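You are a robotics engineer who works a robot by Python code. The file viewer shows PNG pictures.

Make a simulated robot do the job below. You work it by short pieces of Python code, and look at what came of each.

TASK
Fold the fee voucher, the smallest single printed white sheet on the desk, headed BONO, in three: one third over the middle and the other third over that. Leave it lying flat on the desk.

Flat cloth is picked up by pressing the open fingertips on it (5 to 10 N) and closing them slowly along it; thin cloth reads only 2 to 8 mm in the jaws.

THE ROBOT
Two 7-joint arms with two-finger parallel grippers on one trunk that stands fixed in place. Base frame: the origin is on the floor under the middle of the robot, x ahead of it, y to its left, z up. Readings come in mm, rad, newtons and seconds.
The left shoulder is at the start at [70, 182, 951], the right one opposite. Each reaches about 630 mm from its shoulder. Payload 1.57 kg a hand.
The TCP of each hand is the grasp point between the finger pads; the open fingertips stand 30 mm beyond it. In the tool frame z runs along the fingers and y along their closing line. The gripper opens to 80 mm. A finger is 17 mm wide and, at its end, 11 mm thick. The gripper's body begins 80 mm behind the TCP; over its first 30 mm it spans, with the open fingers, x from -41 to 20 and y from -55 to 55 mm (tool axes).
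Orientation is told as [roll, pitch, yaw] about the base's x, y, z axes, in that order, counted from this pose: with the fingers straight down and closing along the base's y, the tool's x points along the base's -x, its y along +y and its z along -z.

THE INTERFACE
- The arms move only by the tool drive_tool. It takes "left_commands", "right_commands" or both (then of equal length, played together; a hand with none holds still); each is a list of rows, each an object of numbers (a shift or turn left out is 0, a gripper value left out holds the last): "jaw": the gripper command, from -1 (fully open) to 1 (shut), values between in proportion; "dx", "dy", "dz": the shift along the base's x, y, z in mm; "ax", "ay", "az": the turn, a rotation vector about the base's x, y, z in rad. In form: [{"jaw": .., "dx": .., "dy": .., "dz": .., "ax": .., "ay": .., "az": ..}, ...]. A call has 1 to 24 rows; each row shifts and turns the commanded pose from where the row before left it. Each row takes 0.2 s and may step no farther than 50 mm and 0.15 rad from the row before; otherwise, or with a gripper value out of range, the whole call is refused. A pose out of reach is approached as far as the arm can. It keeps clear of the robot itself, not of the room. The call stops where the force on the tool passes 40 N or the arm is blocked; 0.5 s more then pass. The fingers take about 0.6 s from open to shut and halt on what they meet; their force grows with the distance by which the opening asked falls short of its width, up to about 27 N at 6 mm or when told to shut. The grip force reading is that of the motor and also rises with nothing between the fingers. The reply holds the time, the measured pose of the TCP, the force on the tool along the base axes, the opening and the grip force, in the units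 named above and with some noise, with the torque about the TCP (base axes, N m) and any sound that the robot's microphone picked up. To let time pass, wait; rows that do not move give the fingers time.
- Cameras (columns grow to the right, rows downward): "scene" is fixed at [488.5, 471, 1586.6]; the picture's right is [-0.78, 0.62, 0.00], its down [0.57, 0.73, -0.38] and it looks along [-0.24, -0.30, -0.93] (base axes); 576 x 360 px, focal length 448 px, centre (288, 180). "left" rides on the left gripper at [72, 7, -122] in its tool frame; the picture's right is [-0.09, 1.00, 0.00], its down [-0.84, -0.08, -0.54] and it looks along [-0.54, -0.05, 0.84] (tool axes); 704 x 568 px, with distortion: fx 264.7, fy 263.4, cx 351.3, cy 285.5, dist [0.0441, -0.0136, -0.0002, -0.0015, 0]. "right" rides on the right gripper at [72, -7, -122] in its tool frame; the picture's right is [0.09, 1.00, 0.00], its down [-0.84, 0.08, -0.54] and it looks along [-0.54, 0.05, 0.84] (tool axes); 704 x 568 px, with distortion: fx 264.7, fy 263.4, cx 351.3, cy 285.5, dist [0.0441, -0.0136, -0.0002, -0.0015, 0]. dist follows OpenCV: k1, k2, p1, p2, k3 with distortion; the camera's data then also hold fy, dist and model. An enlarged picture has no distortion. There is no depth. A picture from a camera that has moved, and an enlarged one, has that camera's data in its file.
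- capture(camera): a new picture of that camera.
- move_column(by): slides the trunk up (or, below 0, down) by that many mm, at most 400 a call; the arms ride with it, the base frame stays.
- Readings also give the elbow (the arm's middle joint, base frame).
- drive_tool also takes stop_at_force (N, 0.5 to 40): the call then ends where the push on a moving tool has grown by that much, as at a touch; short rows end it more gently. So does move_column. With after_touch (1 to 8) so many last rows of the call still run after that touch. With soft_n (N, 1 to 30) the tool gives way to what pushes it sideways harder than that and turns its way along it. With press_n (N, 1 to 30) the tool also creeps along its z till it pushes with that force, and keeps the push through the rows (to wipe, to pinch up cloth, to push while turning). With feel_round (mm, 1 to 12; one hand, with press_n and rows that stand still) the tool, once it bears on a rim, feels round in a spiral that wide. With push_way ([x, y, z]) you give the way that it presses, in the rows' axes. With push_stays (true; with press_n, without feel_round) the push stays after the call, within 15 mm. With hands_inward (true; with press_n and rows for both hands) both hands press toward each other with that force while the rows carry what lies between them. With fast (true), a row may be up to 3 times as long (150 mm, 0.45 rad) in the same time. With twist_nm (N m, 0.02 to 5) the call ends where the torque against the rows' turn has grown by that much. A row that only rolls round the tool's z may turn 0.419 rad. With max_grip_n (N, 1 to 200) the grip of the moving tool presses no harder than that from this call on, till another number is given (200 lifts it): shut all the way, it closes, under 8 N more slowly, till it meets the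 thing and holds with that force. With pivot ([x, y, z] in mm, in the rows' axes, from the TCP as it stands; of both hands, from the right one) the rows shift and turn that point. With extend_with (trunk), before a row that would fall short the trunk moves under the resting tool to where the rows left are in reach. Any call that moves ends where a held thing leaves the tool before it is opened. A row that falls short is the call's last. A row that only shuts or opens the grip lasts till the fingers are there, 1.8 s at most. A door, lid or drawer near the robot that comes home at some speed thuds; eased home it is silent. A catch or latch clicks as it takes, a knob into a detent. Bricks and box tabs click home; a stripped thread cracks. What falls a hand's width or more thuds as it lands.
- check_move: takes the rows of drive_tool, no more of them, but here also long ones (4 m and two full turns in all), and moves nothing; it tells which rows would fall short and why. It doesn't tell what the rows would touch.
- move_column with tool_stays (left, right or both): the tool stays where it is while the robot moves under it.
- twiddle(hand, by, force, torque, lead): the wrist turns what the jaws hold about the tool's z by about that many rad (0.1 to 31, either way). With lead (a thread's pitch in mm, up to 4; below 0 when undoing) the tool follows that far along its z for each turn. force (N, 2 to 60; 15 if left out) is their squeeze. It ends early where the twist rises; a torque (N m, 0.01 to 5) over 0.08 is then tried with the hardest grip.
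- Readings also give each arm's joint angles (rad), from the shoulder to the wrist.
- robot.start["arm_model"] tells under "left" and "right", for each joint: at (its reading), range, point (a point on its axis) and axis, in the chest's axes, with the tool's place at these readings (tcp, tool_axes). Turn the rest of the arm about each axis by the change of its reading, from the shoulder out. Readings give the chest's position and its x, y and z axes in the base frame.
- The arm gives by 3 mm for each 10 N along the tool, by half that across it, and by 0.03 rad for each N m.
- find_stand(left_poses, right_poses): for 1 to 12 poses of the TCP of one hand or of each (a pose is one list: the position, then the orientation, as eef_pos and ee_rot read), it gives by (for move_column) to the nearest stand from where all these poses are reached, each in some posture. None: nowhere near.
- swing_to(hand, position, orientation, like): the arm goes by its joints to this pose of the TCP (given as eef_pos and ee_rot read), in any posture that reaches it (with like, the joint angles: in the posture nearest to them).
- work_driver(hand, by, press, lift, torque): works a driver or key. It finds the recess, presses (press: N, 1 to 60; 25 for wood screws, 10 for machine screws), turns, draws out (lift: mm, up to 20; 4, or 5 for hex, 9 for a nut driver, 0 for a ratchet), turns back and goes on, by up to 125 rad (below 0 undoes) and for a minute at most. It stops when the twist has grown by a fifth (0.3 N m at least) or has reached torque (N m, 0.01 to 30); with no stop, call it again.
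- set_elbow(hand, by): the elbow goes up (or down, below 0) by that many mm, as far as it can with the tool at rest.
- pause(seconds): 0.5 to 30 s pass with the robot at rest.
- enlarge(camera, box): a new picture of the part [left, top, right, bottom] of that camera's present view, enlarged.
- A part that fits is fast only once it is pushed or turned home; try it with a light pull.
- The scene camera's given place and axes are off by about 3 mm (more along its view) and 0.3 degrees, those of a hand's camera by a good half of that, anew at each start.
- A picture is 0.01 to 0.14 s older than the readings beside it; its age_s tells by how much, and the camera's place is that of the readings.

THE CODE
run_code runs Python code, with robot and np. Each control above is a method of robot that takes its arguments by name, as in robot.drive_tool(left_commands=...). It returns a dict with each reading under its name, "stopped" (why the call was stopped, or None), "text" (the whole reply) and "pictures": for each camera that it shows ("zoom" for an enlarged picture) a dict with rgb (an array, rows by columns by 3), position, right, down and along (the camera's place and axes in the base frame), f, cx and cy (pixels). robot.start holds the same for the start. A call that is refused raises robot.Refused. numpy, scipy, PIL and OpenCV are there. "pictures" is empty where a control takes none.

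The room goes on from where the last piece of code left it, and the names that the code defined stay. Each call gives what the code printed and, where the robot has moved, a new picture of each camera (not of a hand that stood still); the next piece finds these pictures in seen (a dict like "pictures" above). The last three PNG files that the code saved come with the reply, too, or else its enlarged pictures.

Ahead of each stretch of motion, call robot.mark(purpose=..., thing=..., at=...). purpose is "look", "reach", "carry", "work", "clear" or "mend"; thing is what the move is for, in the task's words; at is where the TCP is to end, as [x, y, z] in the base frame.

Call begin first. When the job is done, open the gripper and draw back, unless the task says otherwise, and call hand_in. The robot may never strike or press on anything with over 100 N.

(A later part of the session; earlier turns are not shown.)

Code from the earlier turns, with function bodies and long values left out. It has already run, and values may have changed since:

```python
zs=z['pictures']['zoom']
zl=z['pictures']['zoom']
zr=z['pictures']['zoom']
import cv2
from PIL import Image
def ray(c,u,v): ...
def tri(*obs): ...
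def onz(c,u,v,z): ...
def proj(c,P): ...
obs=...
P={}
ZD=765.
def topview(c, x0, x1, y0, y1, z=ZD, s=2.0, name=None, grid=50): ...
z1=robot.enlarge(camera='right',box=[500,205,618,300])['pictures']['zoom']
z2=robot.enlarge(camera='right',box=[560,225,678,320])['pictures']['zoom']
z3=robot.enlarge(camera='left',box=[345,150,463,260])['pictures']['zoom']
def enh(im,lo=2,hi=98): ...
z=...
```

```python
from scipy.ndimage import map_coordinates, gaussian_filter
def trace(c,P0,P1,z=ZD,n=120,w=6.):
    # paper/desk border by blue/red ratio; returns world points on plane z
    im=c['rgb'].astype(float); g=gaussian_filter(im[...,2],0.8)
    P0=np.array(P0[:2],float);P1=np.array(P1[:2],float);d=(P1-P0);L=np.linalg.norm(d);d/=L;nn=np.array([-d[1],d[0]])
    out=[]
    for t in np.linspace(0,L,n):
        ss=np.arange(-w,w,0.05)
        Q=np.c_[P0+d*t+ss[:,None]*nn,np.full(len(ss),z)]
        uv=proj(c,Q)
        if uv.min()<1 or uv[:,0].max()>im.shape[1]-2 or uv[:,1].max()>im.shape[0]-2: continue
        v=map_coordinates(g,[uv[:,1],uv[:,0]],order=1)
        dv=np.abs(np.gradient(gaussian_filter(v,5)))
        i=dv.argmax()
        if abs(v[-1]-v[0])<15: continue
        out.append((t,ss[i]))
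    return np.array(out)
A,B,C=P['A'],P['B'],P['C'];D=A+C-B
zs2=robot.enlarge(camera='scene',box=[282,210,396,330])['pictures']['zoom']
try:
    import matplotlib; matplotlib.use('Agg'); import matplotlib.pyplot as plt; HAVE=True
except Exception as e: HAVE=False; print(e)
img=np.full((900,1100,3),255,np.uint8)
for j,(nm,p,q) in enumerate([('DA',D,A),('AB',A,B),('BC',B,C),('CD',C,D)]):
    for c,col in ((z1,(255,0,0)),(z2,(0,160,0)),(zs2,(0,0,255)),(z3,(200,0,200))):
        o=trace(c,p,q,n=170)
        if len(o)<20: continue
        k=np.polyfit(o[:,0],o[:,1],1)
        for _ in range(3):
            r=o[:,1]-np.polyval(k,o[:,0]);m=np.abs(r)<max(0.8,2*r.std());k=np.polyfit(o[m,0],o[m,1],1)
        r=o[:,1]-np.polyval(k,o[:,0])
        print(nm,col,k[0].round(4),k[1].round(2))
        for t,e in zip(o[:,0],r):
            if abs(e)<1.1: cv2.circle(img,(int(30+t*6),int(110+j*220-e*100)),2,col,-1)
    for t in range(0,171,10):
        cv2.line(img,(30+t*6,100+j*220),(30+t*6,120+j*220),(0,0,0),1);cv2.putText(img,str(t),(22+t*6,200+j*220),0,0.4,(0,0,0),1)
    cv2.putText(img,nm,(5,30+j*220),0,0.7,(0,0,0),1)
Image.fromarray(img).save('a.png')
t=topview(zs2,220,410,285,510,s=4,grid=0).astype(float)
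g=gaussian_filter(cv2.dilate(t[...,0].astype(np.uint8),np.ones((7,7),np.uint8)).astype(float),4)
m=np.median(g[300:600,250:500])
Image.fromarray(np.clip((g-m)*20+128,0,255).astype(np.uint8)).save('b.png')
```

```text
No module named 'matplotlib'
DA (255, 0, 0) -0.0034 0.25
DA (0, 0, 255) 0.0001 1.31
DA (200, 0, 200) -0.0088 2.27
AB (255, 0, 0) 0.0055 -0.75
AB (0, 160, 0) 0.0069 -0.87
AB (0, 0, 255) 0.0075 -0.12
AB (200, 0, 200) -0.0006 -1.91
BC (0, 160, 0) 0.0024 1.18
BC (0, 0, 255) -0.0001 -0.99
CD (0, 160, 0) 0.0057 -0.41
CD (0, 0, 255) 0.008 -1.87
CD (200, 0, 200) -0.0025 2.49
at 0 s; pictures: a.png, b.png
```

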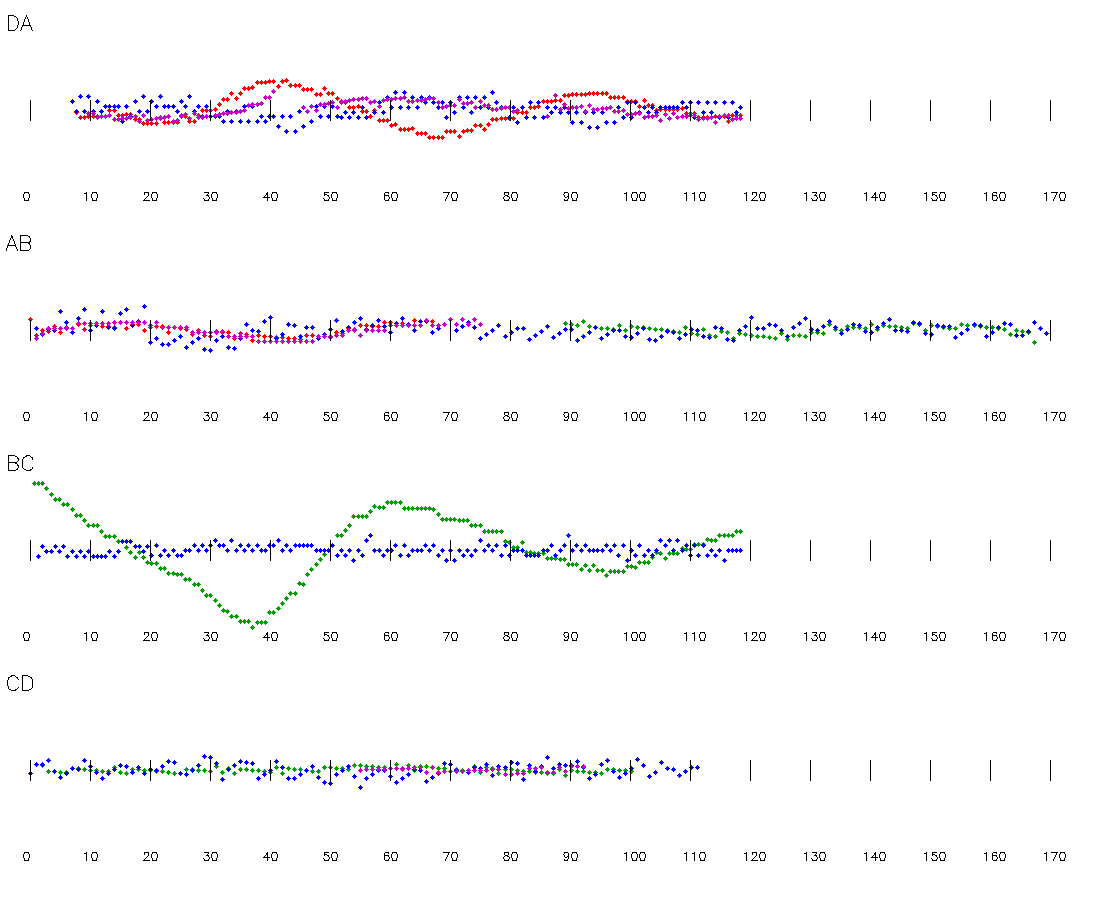

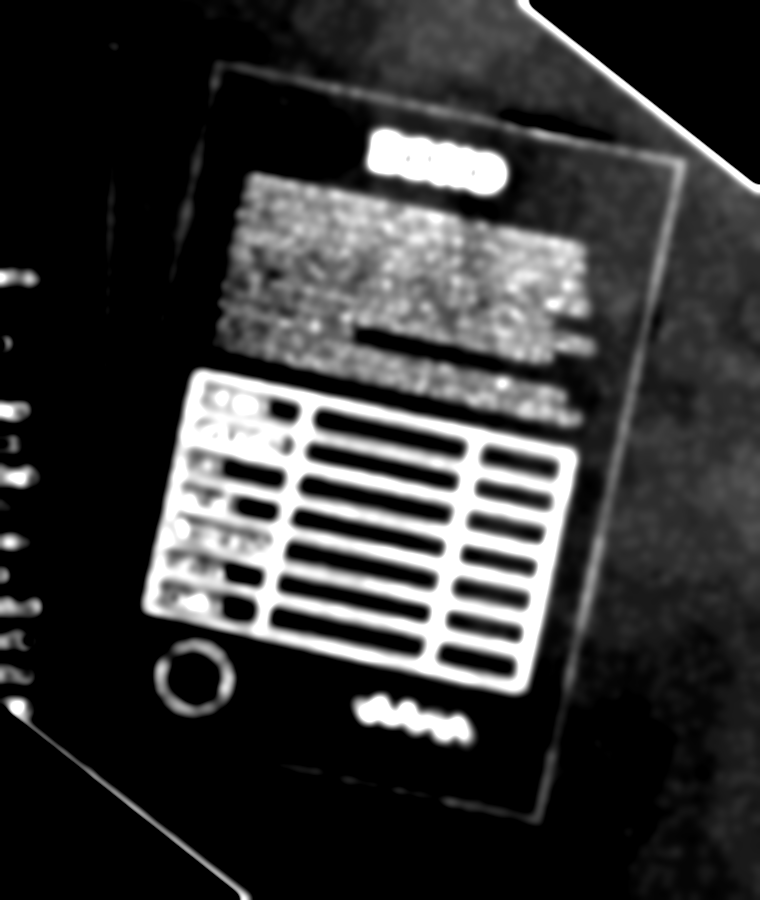

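```python
from scipy.spatial.transform import Rotation as Rot
R0=np.diag([-1.,1,-1])
def Rof(rpy): return Rot.from_euler('xyz',rpy).as_matrix()@R0
def rpyof(R): return Rot.from_matrix(R@R0).as_euler('xyz')
e1=robot.enlarge(camera='left',box=[290,200,408,300])['pictures']['zoom']
e2=robot.enlarge(camera='scene',box=[220,210,316,270])['pictures']['zoom']
ims=[topview(c,310,400,250,290,s=10,grid=10) for c in (e1,e2,z1)]
Image.fromarray(np.vstack(ims)).save('a.png')
# finger profile in tool plane x=+8.5
f=robot.enlarge(camera='left',box=[140,230,330,400])['pictures']['zoom']
Rl=Rof(robot.start['left_ee_rot']);pl=np.array(robot.start['left_eef_pos'])
s=8
ys=np.arange(-80,-25,1/s);zz=np.arange(45,-85,-1/s)
Y,Z=np.meshgrid(ys,zz)
Pt=np.stack([np.full(Y.size,8.5),Y.ravel(),Z.ravel()],1)@Rl.T+pl
uv=proj(f,Pt).astype(np.float32).reshape(*Y.shape,2)
im=cv2.remap(f['rgb'],uv[...,0],uv[...,1],cv2.INTER_CUBIC)
im=np.clip(im*1.6,0,255).astype(np.uint8)
for y in range(-80,-25,10):
    cv2.line(im,((y+80)*s,0),((y+80)*s,2000),(255,255,255),1);cv2.putText(im,str(y),((y+80)*s,12),0,0.4,(255,255,0),1)
for q in range(-80,45,10):
    cv2.line(im,(0,(45-q)*s),(2000,(45-q)*s),(255,255,255),1);cv2.putText(im,str(q),(0,(45-q)*s-2),0,0.4,(255,255,0),1)
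Image.fromarray(im).save('b.png')
Image.fromarray(np.clip(f['rgb']*1.5,0,255).astype(np.uint8)).save('c.png')
h=np.pi/2
print(robot.find_stand(left_poses=[[326,450,795,0,0,1.354],[405,310,795,0,0,0],[405,340,795,0,0,0],[330,340,850,0,0,0]],
  right_poses=[[290,190,765,h,0,0],[290,235,765,h,0,0],[325,270,810,h,h-0.01,0],[370,280,780,h,2.8,0],[370,235,765,h,3.14,0]])['text'])
```

```text
by: None
at 0 s; pictures: scene, a.png, b.png, c.png
```

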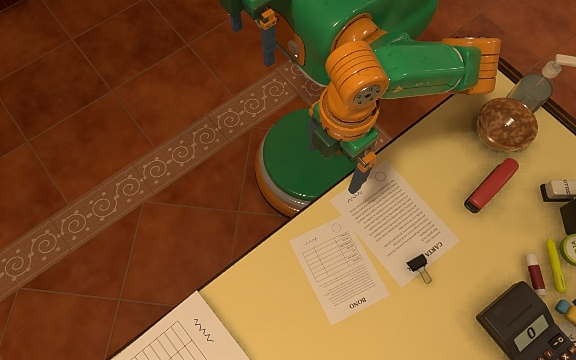

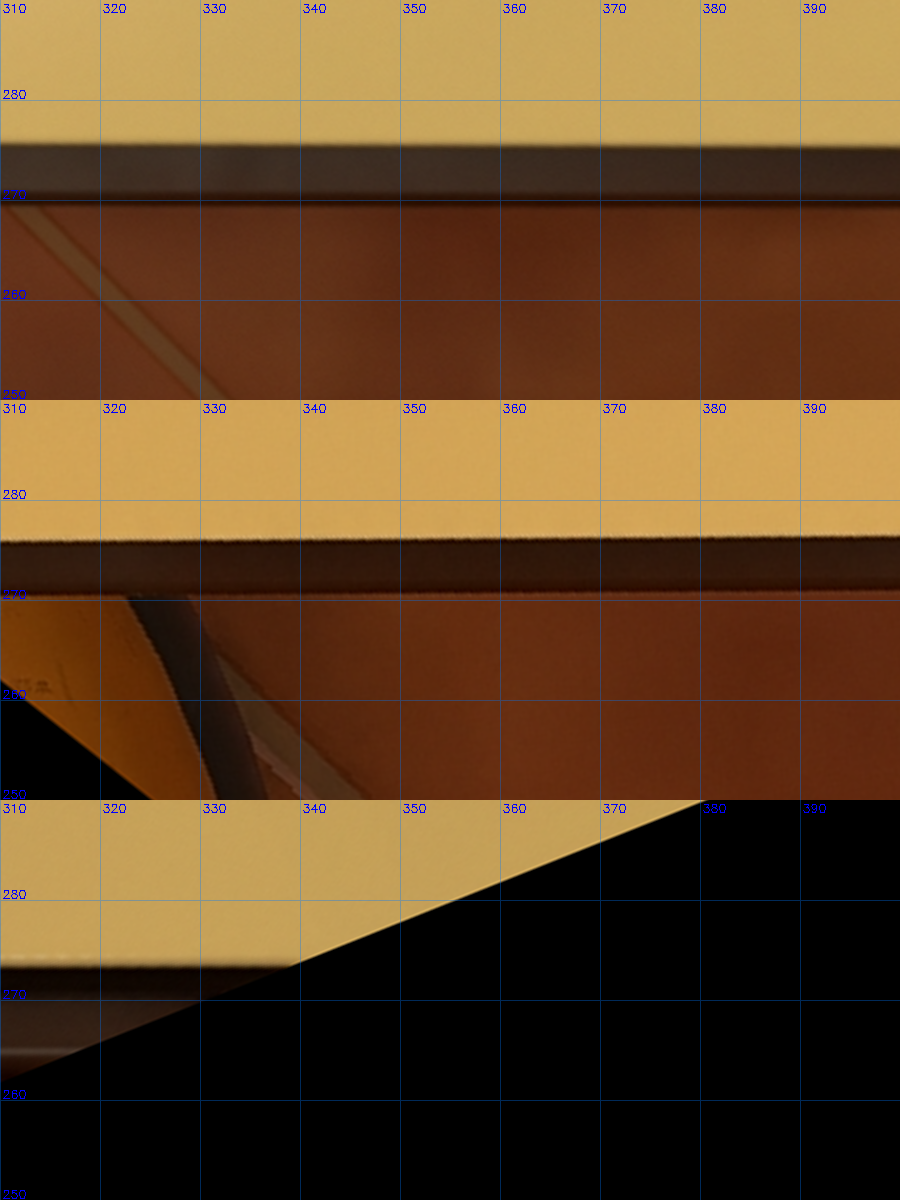

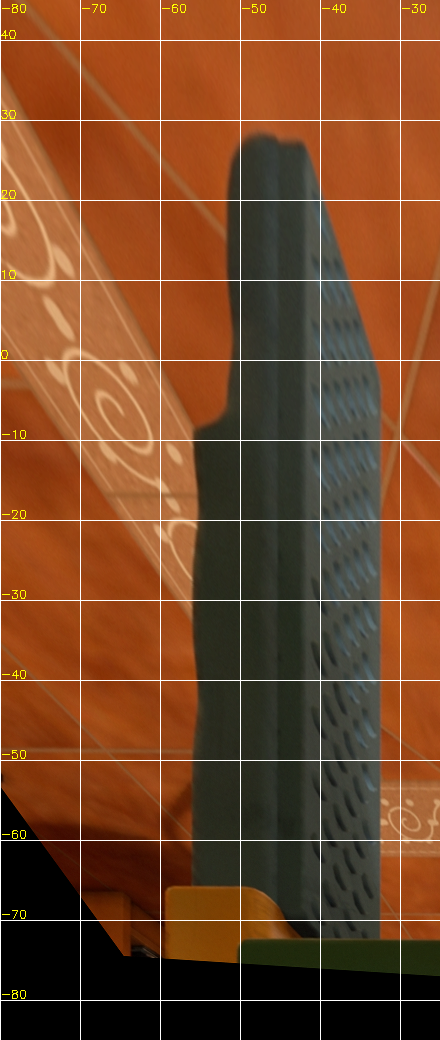

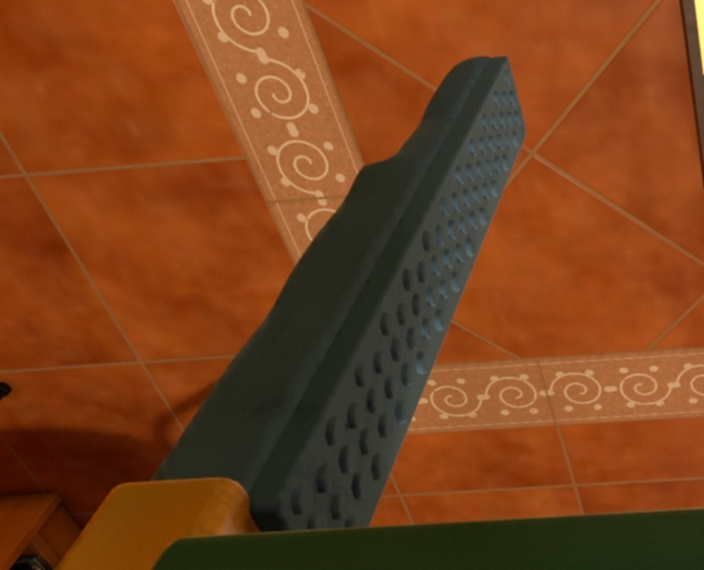

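```python
from scipy.optimize import least_squares
AM=robot.start['arm_model'];CH=np.array(robot.start['chest position']);CA=np.array(robot.start['chest axes']).T
def rv(v): return cv2.Rodrigues(np.array(v,float))[0]
def fk(hand,q,dz=0,allp=False):
    m=AM[hand];R=np.eye(3);t=np.zeros(3);pts=[]
    for i in range(7):
        a=np.array(m['axis'][i]);p=np.array(m['point'][i]);Ri=rv(a*(q[i]-m['at'][i]))
        pts.append(R@p+t)
        t=t+R@(p-Ri@p);R=R@Ri
    o=CH+[0,0,dz]
    p=CA@(R@np.array(m['tcp'])+t)+o;Rt=CA@R@np.array(m['tool_axes']).T
    if allp: return p,Rt,[CA@x+o for x in pts]
    return p,Rt
def ik(hand,p,R,dz=0,q0=None,w=0.5):
    m=AM[hand];rg=np.array(m['range']);q0=np.array(m['at'] if q0 is None else q0)
    q0=np.clip(q0,rg[:,0]+0.021,rg[:,1]-0.021)
    def f(q):
        pp,RR=fk(hand,q,dz)
        return np.r_[pp-p,200*cv2.Rodrigues(RR@R.T)[0].ravel(),w*(q-q0)]
    s=least_squares(f,q0,bounds=(rg[:,0]+0.02,rg[:,1]-0.02),max_nfev=60)
    return s.x,np.linalg.norm(s.fun[:6])
print(fk('right',AM['right']['at'])[0])
LP=[[326,450,795,0,0,1.354],[405,310,795,0,0,0],[405,340,795,0,0,0],[330,340,850,0,0,0]]
RP=[[290,190,765,h,0,0],[290,235,765,h,0,0],[325,270,810,h,h-0.01,0],[370,280,780,h,2.8,0],[370,235,765,h,3.14,0]]
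for p in LP: print('L',p,robot.find_stand(left_poses=[p])['text'])
rng=np.random.default_rng(0)
for p in RP:
    print('R',p,robot.find_stand(right_poses=[p])['text'])
    for dz in (0,-70,-140):
        q,e=ik('right',np.array(p[:3]),Rof(p[3:]),dz,q0=[1.2,-0.1,-1.2,0.9,0,0.3,0])
        print('   ',dz,q,round(e,1),fk('right',q,dz,True)[2][3])
```

```text
[223.07  38.33 992.7 ]
L [326, 450, 795, 0, 0, 1.354] by: 0.0
L [405, 310, 795, 0, 0, 0] by: 0.0
L [405, 340, 795, 0, 0, 0] by: 0.0
L [330, 340, 850, 0, 0, 0] by: 0.0
R [290, 190, 765, 1.5707963267948966, 0, 0] by: 0.0
    0 [ 1.09  0.2  -1.86  1.56  0.91  0.36  1.72] 0.0 [ 260.33 -204.22  844.36]
    -70 [ 0.7   0.2  -1.14  1.8   1.55 -0.42  0.82] 0.0 [ 218.09 -204.45  720.94]
    -140 [ 0.92  0.19 -1.12  1.92  1.28 -0.47  1.34] 0.0 [ 249.65 -202.84  687.02]
R [290, 235, 765, 1.5707963267948966, 0, 0] by: -100.0
    0 [ 1.06  0.   -1.83  1.36  0.9   0.34  1.76] 0.0 [ 257.87 -160.68  839.88]
    -70 [ 0.7  -0.01 -1.14  1.61  1.46 -0.43  0.82] 0.0 [ 217.61 -159.16  720.54]
    -140 [ 0.85 -0.05 -1.06  1.74  1.19 -0.55  1.27] 0.0 [ 240.89 -151.08  677.12]
R [325, 270, 810, 1.5707963267948966, 1.5607963267948965, 0] by: -100.0
    0 [ 0.88 -0.18 -1.3   1.13 -0.82  0.37 -1.53] 0.0 [ 237.07 -122.36  822.08]
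    -70 [ 1.17 -0.12 -1.41  1.33 -0.89  0.2  -1.12] 0.0 [ 268.87 -134.69  801.36]
    -140 [ 1.49 -0.1  -1.48  1.39 -0.82  0.12 -0.85] 0.0 [ 284.57 -138.23  795.9 ]
R [370, 280, 780, 1.5707963267948966, 2.8, 0] by: -200.0
    0 [ 1.05 -0.38 -1.57  0.53 -0.    0.64 -0.86] 8.1 [238.71 -79.87 854.91]
    -70 [ 1.17 -0.3  -1.41  0.79 -0.32  0.5  -0.5 ] 0.0 [257.63 -96.9  805.55]
    -140 [ 1.4  -0.24 -1.46  0.96 -0.3   0.38 -0.26] 0.0 [ 274.45 -108.89  778.92]
R [370, 235, 765, 1.5707963267948966, 3.14, 0] by: -200.0
    0 [ 0.96 -0.19 -1.42  0.71 -0.24  0.68 -0.46] 0.0 [ 243.52 -118.23  832.99]
    -70 [ 1.14 -0.05 -1.47  1.09 -0.23  0.44 -0.22] 0.0 [ 268.15 -148.1   793.22]
    -140 [ 1.29 -0.02 -1.38  1.25 -0.57  0.36  0.25] 0.0 [ 280.45 -156.64  754.33]
at 0 s; pictures: scene
```

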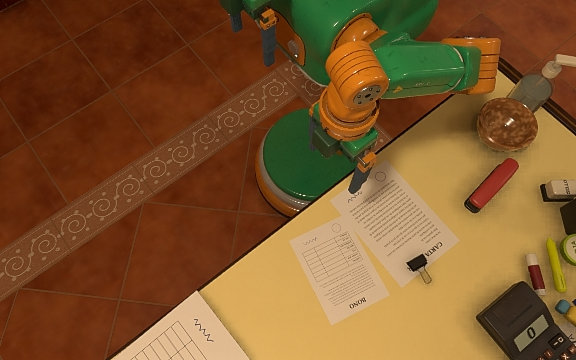

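```python
import time
def rowto(p0,Ra,p1,Rb,n=1):
    d=(np.array(p1)-np.array(p0))/n;a=Rot.from_matrix(Rb@Ra.T).as_rotvec()/n
    return [dict(dx=d[0],dy=d[1],dz=d[2],ax=a[0],ay=a[1],az=a[2]) for _ in range(n)]
pr=np.array(robot.start['right_eef_pos']);Rr=Rof(robot.start['right_ee_rot'])
rows=[];p0,Ra=pr,Rr
for p in [[290,120,850,1.2,0,0]]+RP:
    rows+=rowto(p0,Ra,p[:3],Rof(p[3:]),2);p0,Ra=np.array(p[:3]),Rof(p[3:])
t=time.time()
print(robot.check_move(right_commands=rows)['text'],time.time()-t)
for p in LP: print('L',p,robot.find_stand(left_poses=[p],right_poses=[RP[3]])['text'],robot.find_stand(left_poses=[p],right_poses=[RP[2]])['text'],time.time()-t)
```

```text
right hand would fall short: row 10, 11 (row 10: the arm would meet the robot's body; short by 14.0 mm and 0.314 rad; another posture of the arm reaches the last pose; with extend_with the robot looks for a place from which the rows are in reach) 0.774449348449707
L [326, 450, 795, 0, 0, 1.354] by: None by: 0.0 1.038320541381836
L [405, 310, 795, 0, 0, 0] by: -100.0 by: 0.0 1.4126389026641846
L [405, 340, 795, 0, 0, 0] by: -100.0 by: 0.0 1.6992521286010742
L [330, 340, 850, 0, 0, 0] by: -100.0 by: 0.0 1.969937801361084
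at 0 s; pictures: scene
```

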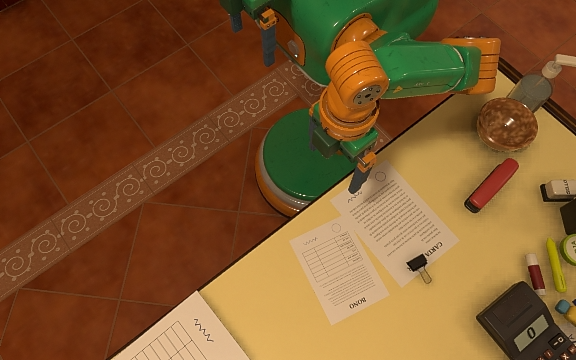

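```python
Lp,Wp=169.,118.5
ang=np.radians(77.6);u=np.array([np.cos(ang),np.sin(ang),0]);v=np.array([-np.sin(ang),np.cos(ang),0])
ctr=np.array([315.1,398.3,ZD])
piv=ctr+u*(128-Lp/2)+v*18
print(piv)
for lean in (0,0.1,0.2):
    R=rv([0,0,ang])@rv([0,-lean,0])@R0
    p=piv-R[:,2]*30
    q,e=ik('left',p,R,-100);print(lean,q,e,fk('left',q,-100,True)[2][3])
    print(robot.find_stand(left_poses=[list(p)+list(rpyof(R))],right_poses=[[352,276,780,h,2.8,0]])['text'])
    print(robot.find_stand(left_poses=[list(p)+list(rpyof(R))],right_poses=[[365,276,780,h,2.8,0]])['text'])
for p in ([393,315,795],[393,355,795],[325,340,795]):
    q,e=ik('left',np.array(p),R0,-100);print(q,e,fk('left',q,-100,True)[2][3])
print(robot.find_stand(left_poses=[[393,315,795,0,0,0],[393,355,795,0,0,0],[325,340,850,0,0,0],[325,340,795,0,0,0]],
  right_poses=[[285,190,765,h,0,0],[285,236,765,h,0,0],[360,276,780,h,2.8,0],[360,236,765,h,3.14,0]])['text'])
```

```text
[306.86 444.65 765.  ]
0 [-0.28  2.19  0.12  1.06  2.18 -1.69  1.  ] 0.0005260742135896987 [126.68 358.99 968.44]
by: -100.0
by: -100.0
0.1 [-0.15  2.17  0.08  1.26  2.07 -1.63  1.14] 0.0007732130291073794 [110.66 361.16 971.75]
by: -100.0
by: -100.0
0.2 [-0.05  2.2   0.01  1.43  2.01 -1.55  1.25] 0.002801495183073789 [ 98.82 358.87 978.36]
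by: -100.0
by: -100.0
[-0.64  2.47  0.5   1.1   2.33 -1.6   0.05] 0.0018666592135108003 [191.5  309.38 982.71]
[-0.7   2.44  0.49  0.91  2.3  -1.67 -0.12] 0.00542718772699875 [197.03 315.37 971.03]
[-0.26  2.2   0.37  1.51  2.17 -1.65  0.16] 0.0006975291487872743 [124.69 353.99 976.56]
by: -100.0
at 0 s; pictures: scene
```

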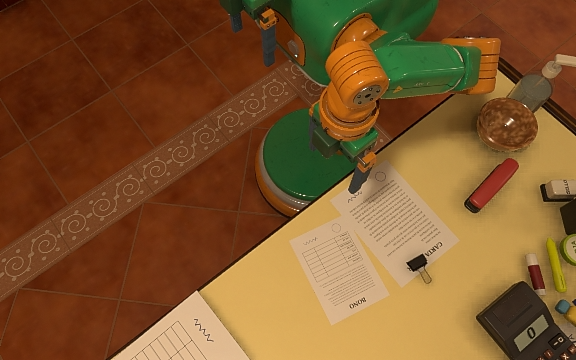

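```python
S=dict(robot.start)
def upd(r,show=True):
    S.update({k:v for k,v in r.items() if k!='pictures'})
    if show:
        print('t',r.get('time_s'),'stopped:',r['stopped'])
        for hd in ('left','right'):
            print(' ',hd,S[hd+'_eef_pos'],np.round(S[hd+'_ee_rot'],3).tolist(),'F',S[hd+'_wrist_force'],'M',S[hd+'_moment'],'open',S[hd+'_opening'],'g',S[hd+'_gripper_force'])
    return r
def pose(hd): return np.array(S[hd+'_eef_pos'],float),Rof(S[hd+'_ee_rot'])
def jaw(mm): return float(1-2*mm/80)
def mkrows(start,poses,jaws=None):
    p0,Ra=start;rows=[]
    for i,(p,R) in enumerate(poses):
        d=np.array(p)-p0;a=Rot.from_matrix(R@Ra.T).as_rotvec()
        r=dict(dx=float(d[0]),dy=float(d[1]),dz=float(d[2]),ax=float(a[0]),ay=float(a[1]),az=float(a[2]))
        if jaws is not None:
            j=jaws[i] if hasattr(jaws,'__len__') else jaws
            if j is not None: r['jaw']=float(j)
        rows.append(r);p0,Ra=np.array(p,float),R
    return rows
def sm(t): t=np.clip(t,0,1);return t*t*(3-2*t)
def slerp(Ra,Rb,t): return rv(Rot.from_matrix(Rb@Ra.T).as_rotvec()*t)@Ra
def bez(pts,t):
    pts=[np.array(p,float) for p in pts]
    while len(pts)>1: pts=[a*(1-t)+b*t for a,b in zip(pts[:-1],pts[1:])]
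    return pts[0]
def path(start,via,Rb,n):
    return [(bez([start[0]]+via,sm(i/n)),slerp(start[1],Rb,sm(i/n))) for i in range(1,n+1)]
robot.mark(purpose='reach',thing='fee voucher',at=[float(piv[0]),float(piv[1]),795.])
upd(robot.move_column(by=-100))
RL1=rv([0,0,ang])@R0
n=18
lrows=mkrows(pose('left'),path(pose('left'),[piv+[0,0,110],piv+[0,0,42]],RL1,n),jaw(50))
RH=Rof([h,0,0])
rrows=mkrows(pose('right'),path(pose('right'),[[290,80,800],[290,185,765]],RH,n),jaw(36))
print(robot.check_move(left_commands=lrows,right_commands=rrows)['text'])
```

```text
t 1.8 stopped: None
  left [264.1, 297.9, 889.0] [-0.004, 0.003, 0.001] F [-0.3, 1.2, 0.1] M [0.0, 0.04, 0.03] open 80.1 g 0.0
  right [224.1, 38.9, 892.9] [-0.002, 0.001, 0.001] F [-0.4, 0.5, 0.5] M [0.02, 0.01, 0.02] open 80.0 g 0.1
every row is in reach
at 2 s; pictures: scene, right, left
```

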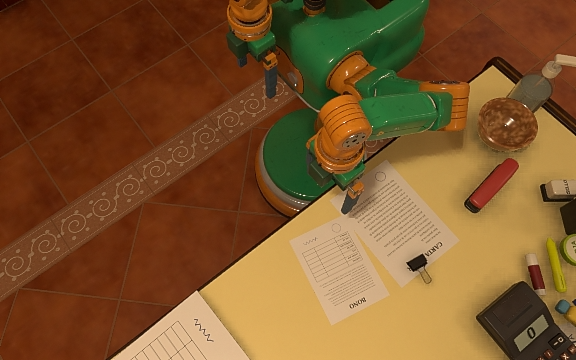

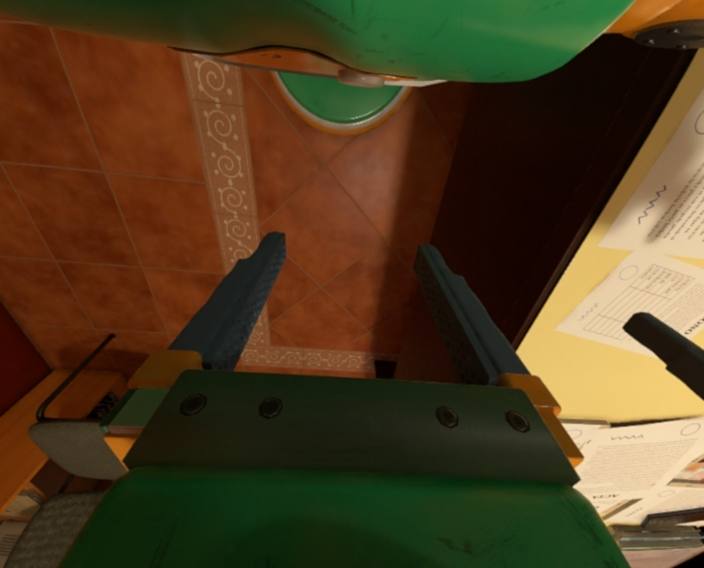

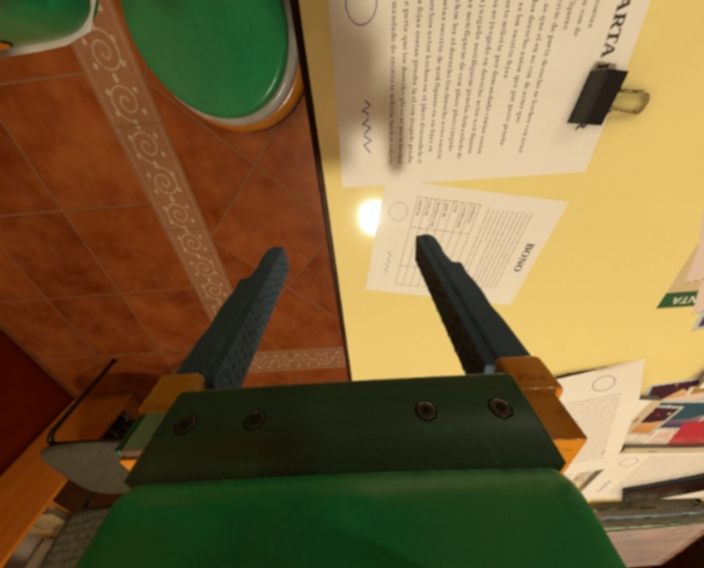

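```python
upd(robot.drive_tool(left_commands=lrows,right_commands=rrows))
print(S['left_joint angles'],S['right_joint angles'],S['chest position'])
```

```text
t 6.5 stopped: None
  left [306.3, 442.6, 806.1] [0.004, -0.005, 1.355] F [0.2, 0.2, 0.5] M [0.01, 0.01, -0.01] open 50.1 g 0.0
  right [290.7, 184.3, 765.5] [1.569, 0.001, -0.002] F [0.5, -0.5, -0.3] M [0.02, 0.04, 0.0] open 35.6 g 0.0
[-0.258, 2.204, 0.14, 1.045, 2.176, -1.731, 1.011] [1.147, 0.312, -1.517, 1.901, -1.92, 0.052, -1.628] [1.3, 1.3, 850.5]
at 6 s; pictures: scene, right, left
```

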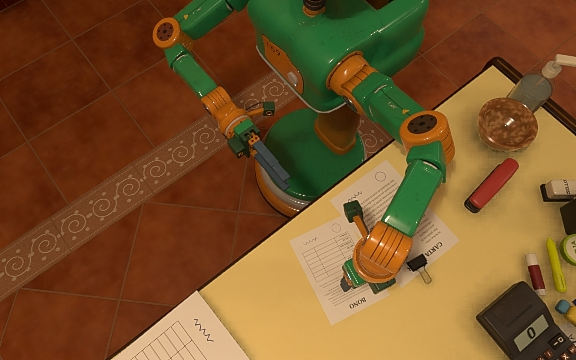

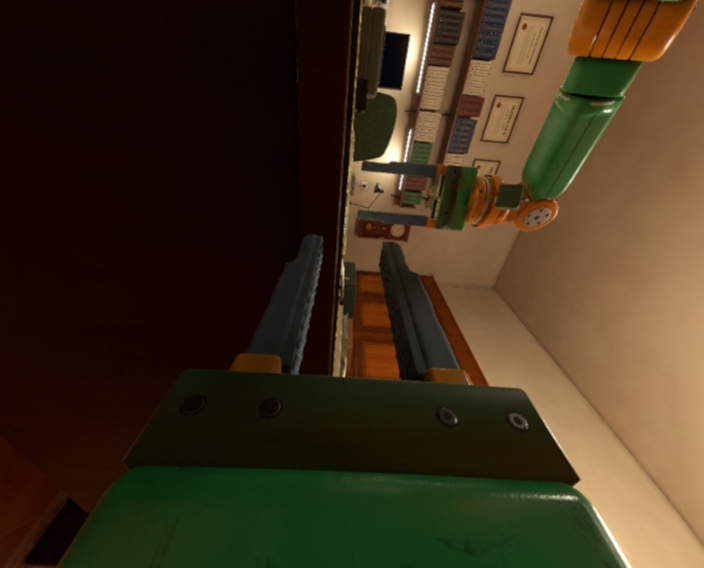

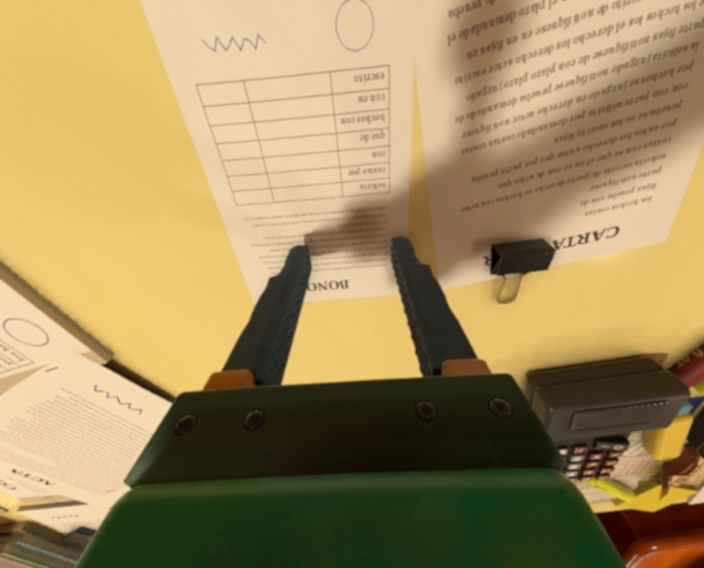

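```python
pl,Rl=pose('left')
a=Rot.from_matrix(RL1@Rl.T).as_rotvec()
rows=[dict(dx=1.0,dy=1.5,dz=-4,ax=float(a[0]),ay=float(a[1])),dict(dz=-3)]+[dict(dz=-1)]*12
upd(robot.drive_tool(left_commands=rows,stop_at_force=2.5))
c=robot.capture(camera='left')['pictures']['left']
topview(c,200,450,280,530,s=3,name='a.png',grid=25);
```

```text
t 9.5 stopped: stopped in row 13 (left hand): the force on the tool changed by as much as was asked; the commanded pose now lies on the row's line, as far along as the tool got
  left [307.2, 445.3, 789.6] [-0.003, 0.0, 1.353] F [-0.8, 0.1, 0.9] M [0.0, 0.07, 0.05] open 50.1 g 0.5
  right [290.7, 184.4, 765.2] [1.568, 0.001, -0.002] F [-0.6, -0.6, 0.3] M [0.01, -0.01, 0.01] open 35.6 g 0.0
at 10 s; pictures: scene, left, a.png
```

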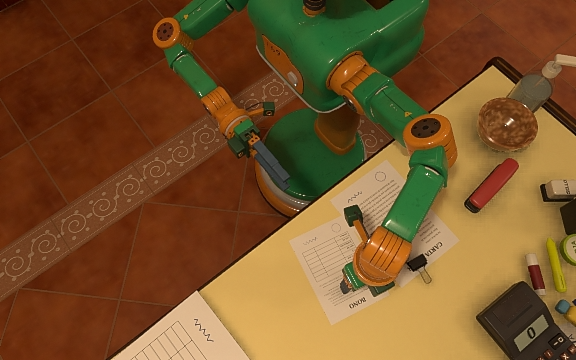

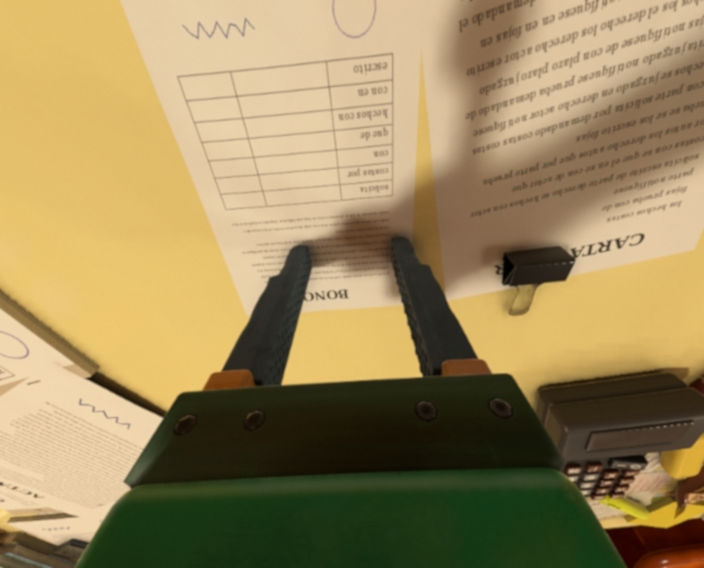

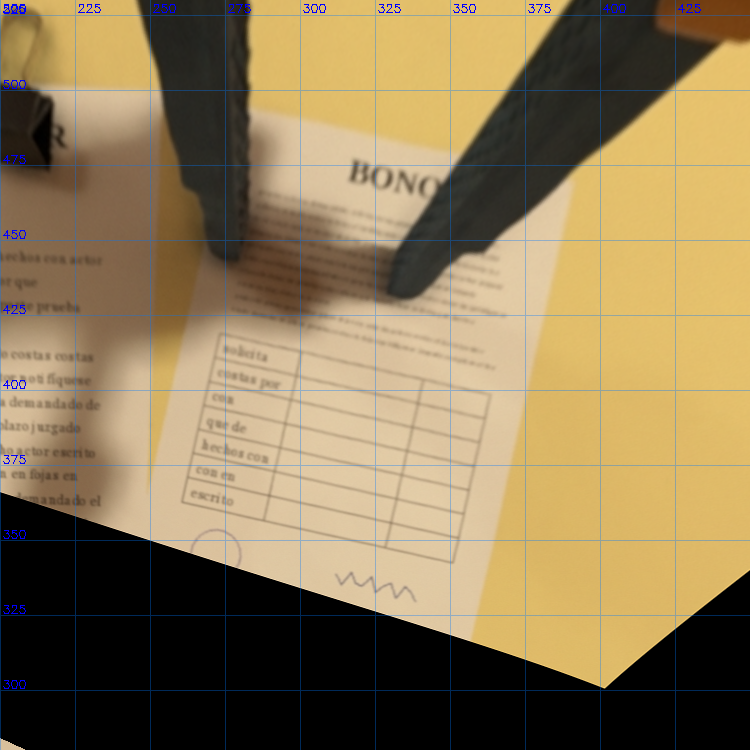

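```python
zr1=robot.enlarge(camera='right',box=[300,140,418,240])['pictures']['zoom']
def sideview(c,x0,x1,z0,z1,y,s=5.,name=None,grid=10):
    xs=np.arange(x0,x1,1/s);zz=np.arange(z1,z0,-1/s)
    X,Z=np.meshgrid(xs,zz)
    Pw=np.stack([X.ravel(),np.full(X.size,y),Z.ravel()],1)
    uv=proj(c,Pw).astype(np.float32).reshape(*X.shape,2)
    im=cv2.remap(np.ascontiguousarray(c['rgb']),uv[...,0],uv[...,1],cv2.INTER_CUBIC)
    if grid:
        ov=im.copy()
        for x in range(int(np.ceil(x0/grid)*grid),int(x1),grid): cv2.line(ov,(int((x-x0)*s),0),(int((x-x0)*s),5000),(0,200,255),1)
        for q in range(int(np.ceil(z0/grid)*grid),int(z1),grid): cv2.line(ov,(0,int((z1-q)*s)),(5000,int((z1-q)*s)),(0,200,255),1)
        im=cv2.addWeighted(im,0.7,ov,0.3,0)
        for x in range(int(np.ceil(x0/grid)*grid),int(x1),grid): cv2.putText(im,str(x),(int((x-x0)*s)+2,12),0,0.35,(0,255,255),1)
        for q in range(int(np.ceil(z0/grid)*grid),int(z1),grid): cv2.putText(im,str(q),(2,int((z1-q)*s)-2),0,0.35,(0,255,255),1)
    if name: Image.fromarray(im).save(name)
    return im
sideview(zr1,240,310,745,785,275.5,s=12,name='a.png',grid=5)
c0=robot.start['pictures']['left']
for o in ([(675/2,260/2),(394,54),(981/2,299/2)],[(516/2,995/2),(178,76),(437/2,962/2)],[(1160/2,327/2),(393,195),(1389/2,443/2)]):
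    print(tri((z3,*o[0]),(c,*o[1])),tri((z3,*o[0]),(c,*o[1]),(z1,*o[2])))
pl,Rl=pose('left')
X0=266.
end=np.array([X0+128,315.5,pl[2]])
n=24
ps=[]
for i in range(1,n+1):
    t=0.5*sm(i/n)+0.5*i/n
    p=bez([pl,[400,pl[1]-5,pl[2]],[410,400,pl[2]],end],t)
    yaw=ang*(1-sm((t-0.05)/0.9))
    ps.append((p,rv([0,0,yaw])@R0))
    uu=np.array([np.cos(yaw),np.sin(yaw),0]);vv=np.array([-uu[1],uu[0],0])
    if i%3==0: print(p,round(yaw,2),'D',(p-128*uu+41*vv)[:2],'A',(p-128*uu-77*vv)[:2],'B',(p+41*uu-77*vv)[:2])
slide=mkrows((pl,RL1),ps)
print(robot.check_move(left_commands=slide)['text'])
```

```text
(array([259.99, 360.97, 758.55]), [2.1, 2.1]) (array([259.7 , 361.08, 759.99]), [2.3, 1.8, 0.6])
(array([358.22, 338.87, 749.6 ]), [0.7, 0.7]) (array([353.29, 339.89, 759.98]), [2.2, 1.5, 0.8])
(array([272.88, 417.52, 764.33]), [1.6, 1.6]) (array([272.59, 418.55, 761.09]), [2.0, 1.5, 1.1])
[328.86 443.29 789.6 ] 1.35 D [260.68 327.46] A [375.78 301.47] B [413.   466.32]
[353.98 437.81 789.6 ] 1.25 D [274.72 329.26] A [386.7  292.06] B [439.98 452.45]
[376.1  427.09 789.6 ] 1.01 D [273.46 340.31] A [373.51 277.74] B [463.13 421.02]
[391.4  410.21 789.6 ] 0.68 D [265.95 361.96] A [339.89 270.  ] B [471.6  375.89]
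[398.93 387.66 789.6 ] 0.34 D [264.59 383.28] A [304.22 272.14] B [463.41 328.9 ]
[400.06 361.6  789.6 ] 0.1 D [268.48 389.05] A [280.77 271.69] B [448.85 289.28]
[397.45 335.86 789.6 ] 0.01 D [269.22 376.14] A [269.88 258.14] B [438.88 259.09]
[394.  315.5 789.6] 0.0 D [266.  356.5] A [266.  238.5] B [435.  238.5]
every row is in reach
at 10 s; pictures: scene, a.png
```

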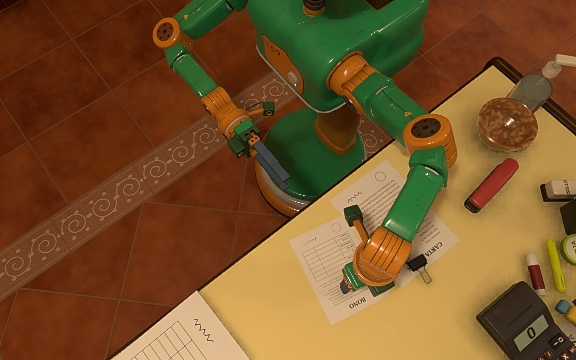

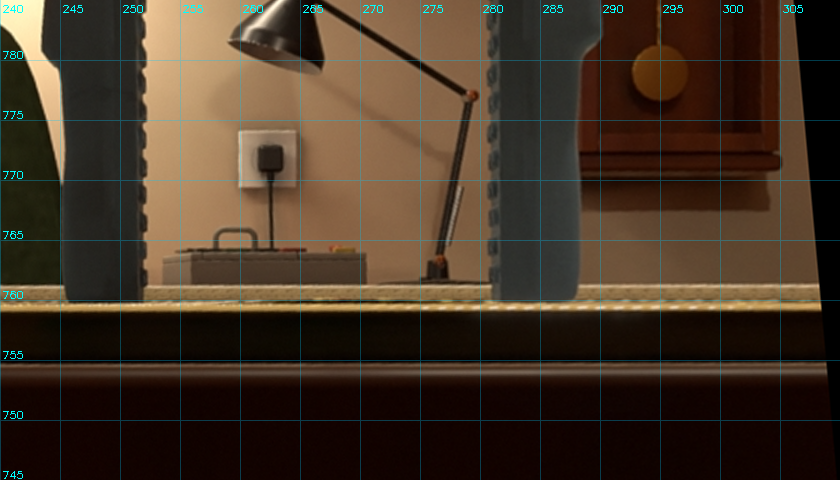

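```python
ZD=760.
robot.mark(purpose='work',thing='fee voucher',at=[394.,315.5,789.5])
upd(robot.drive_tool(left_commands=[{}]+slide[:9],press_n=4,push_stays=True))
def tv(cam,name,box=(200,520,200,520),s=3,z=760.):
    c=robot.capture(camera=cam)['pictures'][cam]
    topview(c,*box,z=z,s=s,name=name,grid=25);return c
tv('left','a.png');
```

```text
t 12.0 stopped: None
  left [375.7, 427.5, 790.0] [0.0, 0.003, 1.013] F [0.3, 0.2, 4.1] M [-0.01, 0.02, 0.03] open 49.7 g 0.0
  right [290.6, 184.1, 765.3] [1.568, 0.001, -0.002] F [-0.4, -0.3, -0.1] M [0.0, -0.05, -0.01] open 35.6 g 0.0
at 12 s; pictures: scene, left, a.png
```

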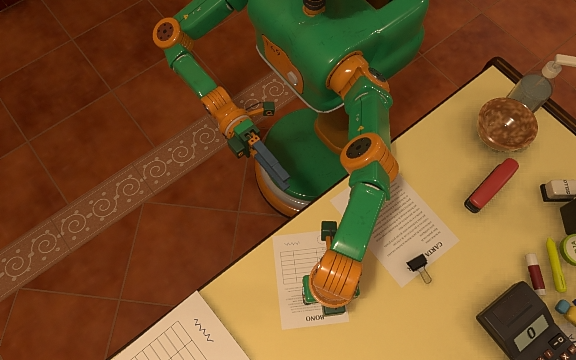

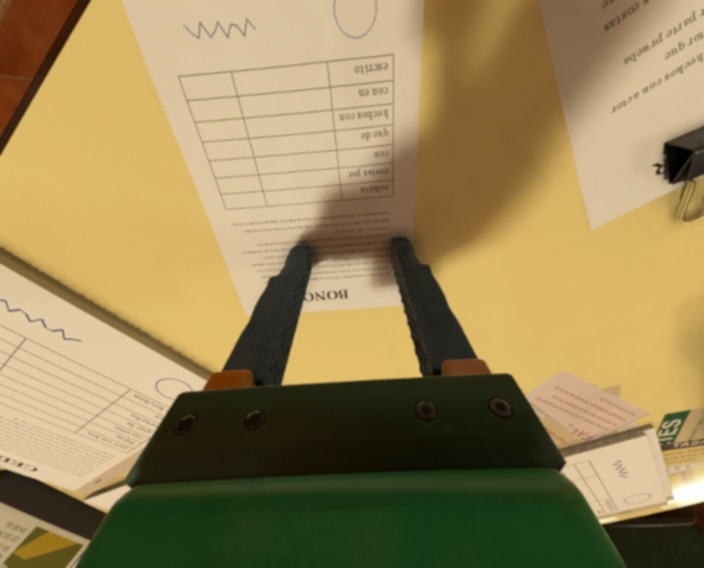

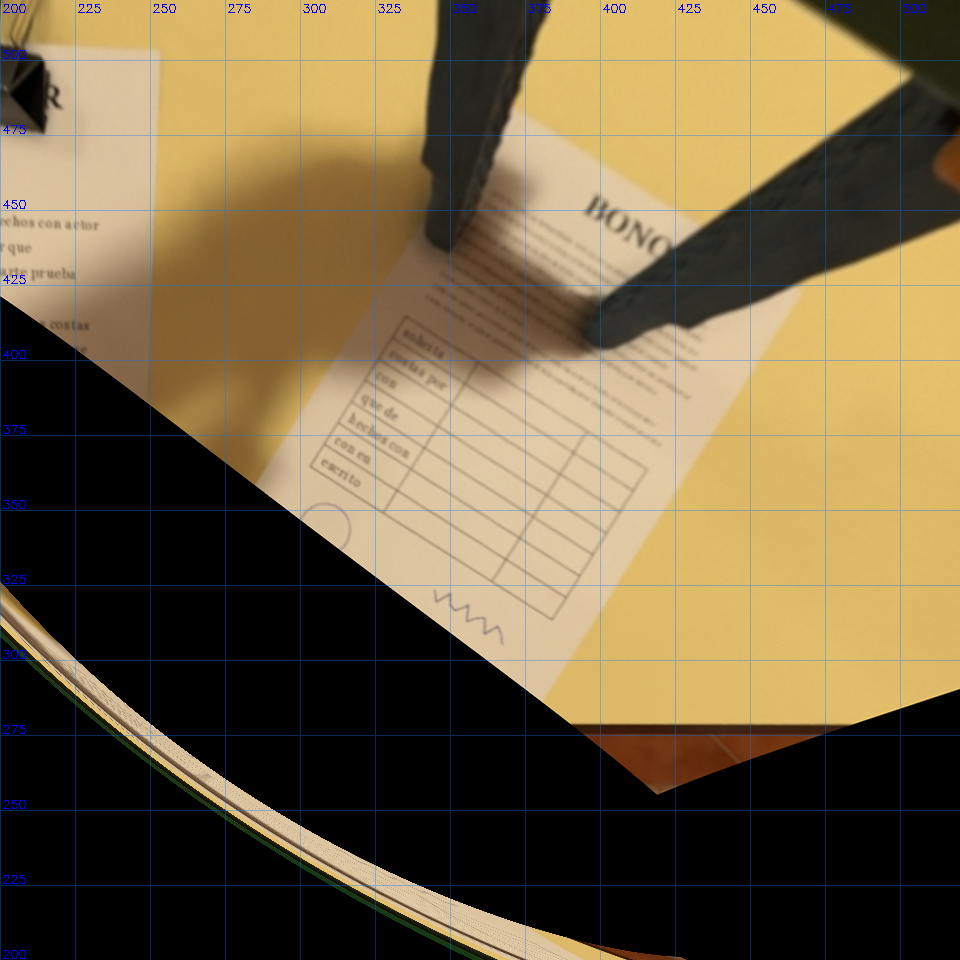

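```python
upd(robot.drive_tool(left_commands=slide[9:],press_n=4,push_stays=True))
tv('left','a.png',box=(230,480,200,400),s=4)
zs3=robot.enlarge(camera='scene',box=[215,190,375,300])['pictures']['zoom']
topview(zs3,230,480,200,400,z=760,s=4,name='b.png',grid=25)
zr2=robot.enlarge(camera='right',box=[220,150,460,390])['pictures']['zoom']
sideview(zr2,250,450,725,800,239,s=6,name='c.png',grid=10);
```

```text
t 15.4 stopped: None
  left [393.4, 315.5, 791.5] [0.001, 0.002, 0.001] F [-0.1, 0.9, 4.9] M [-0.02, -0.07, 0.0] open 49.7 g 0.0
  right [290.7, 184.2, 765.3] [1.568, 0.001, -0.002] F [-0.3, -0.2, 0.1] M [-0.01, 0.03, -0.01] open 35.6 g 0.2
at 15 s; pictures: scene, left, a.png, b.png, c.png
```

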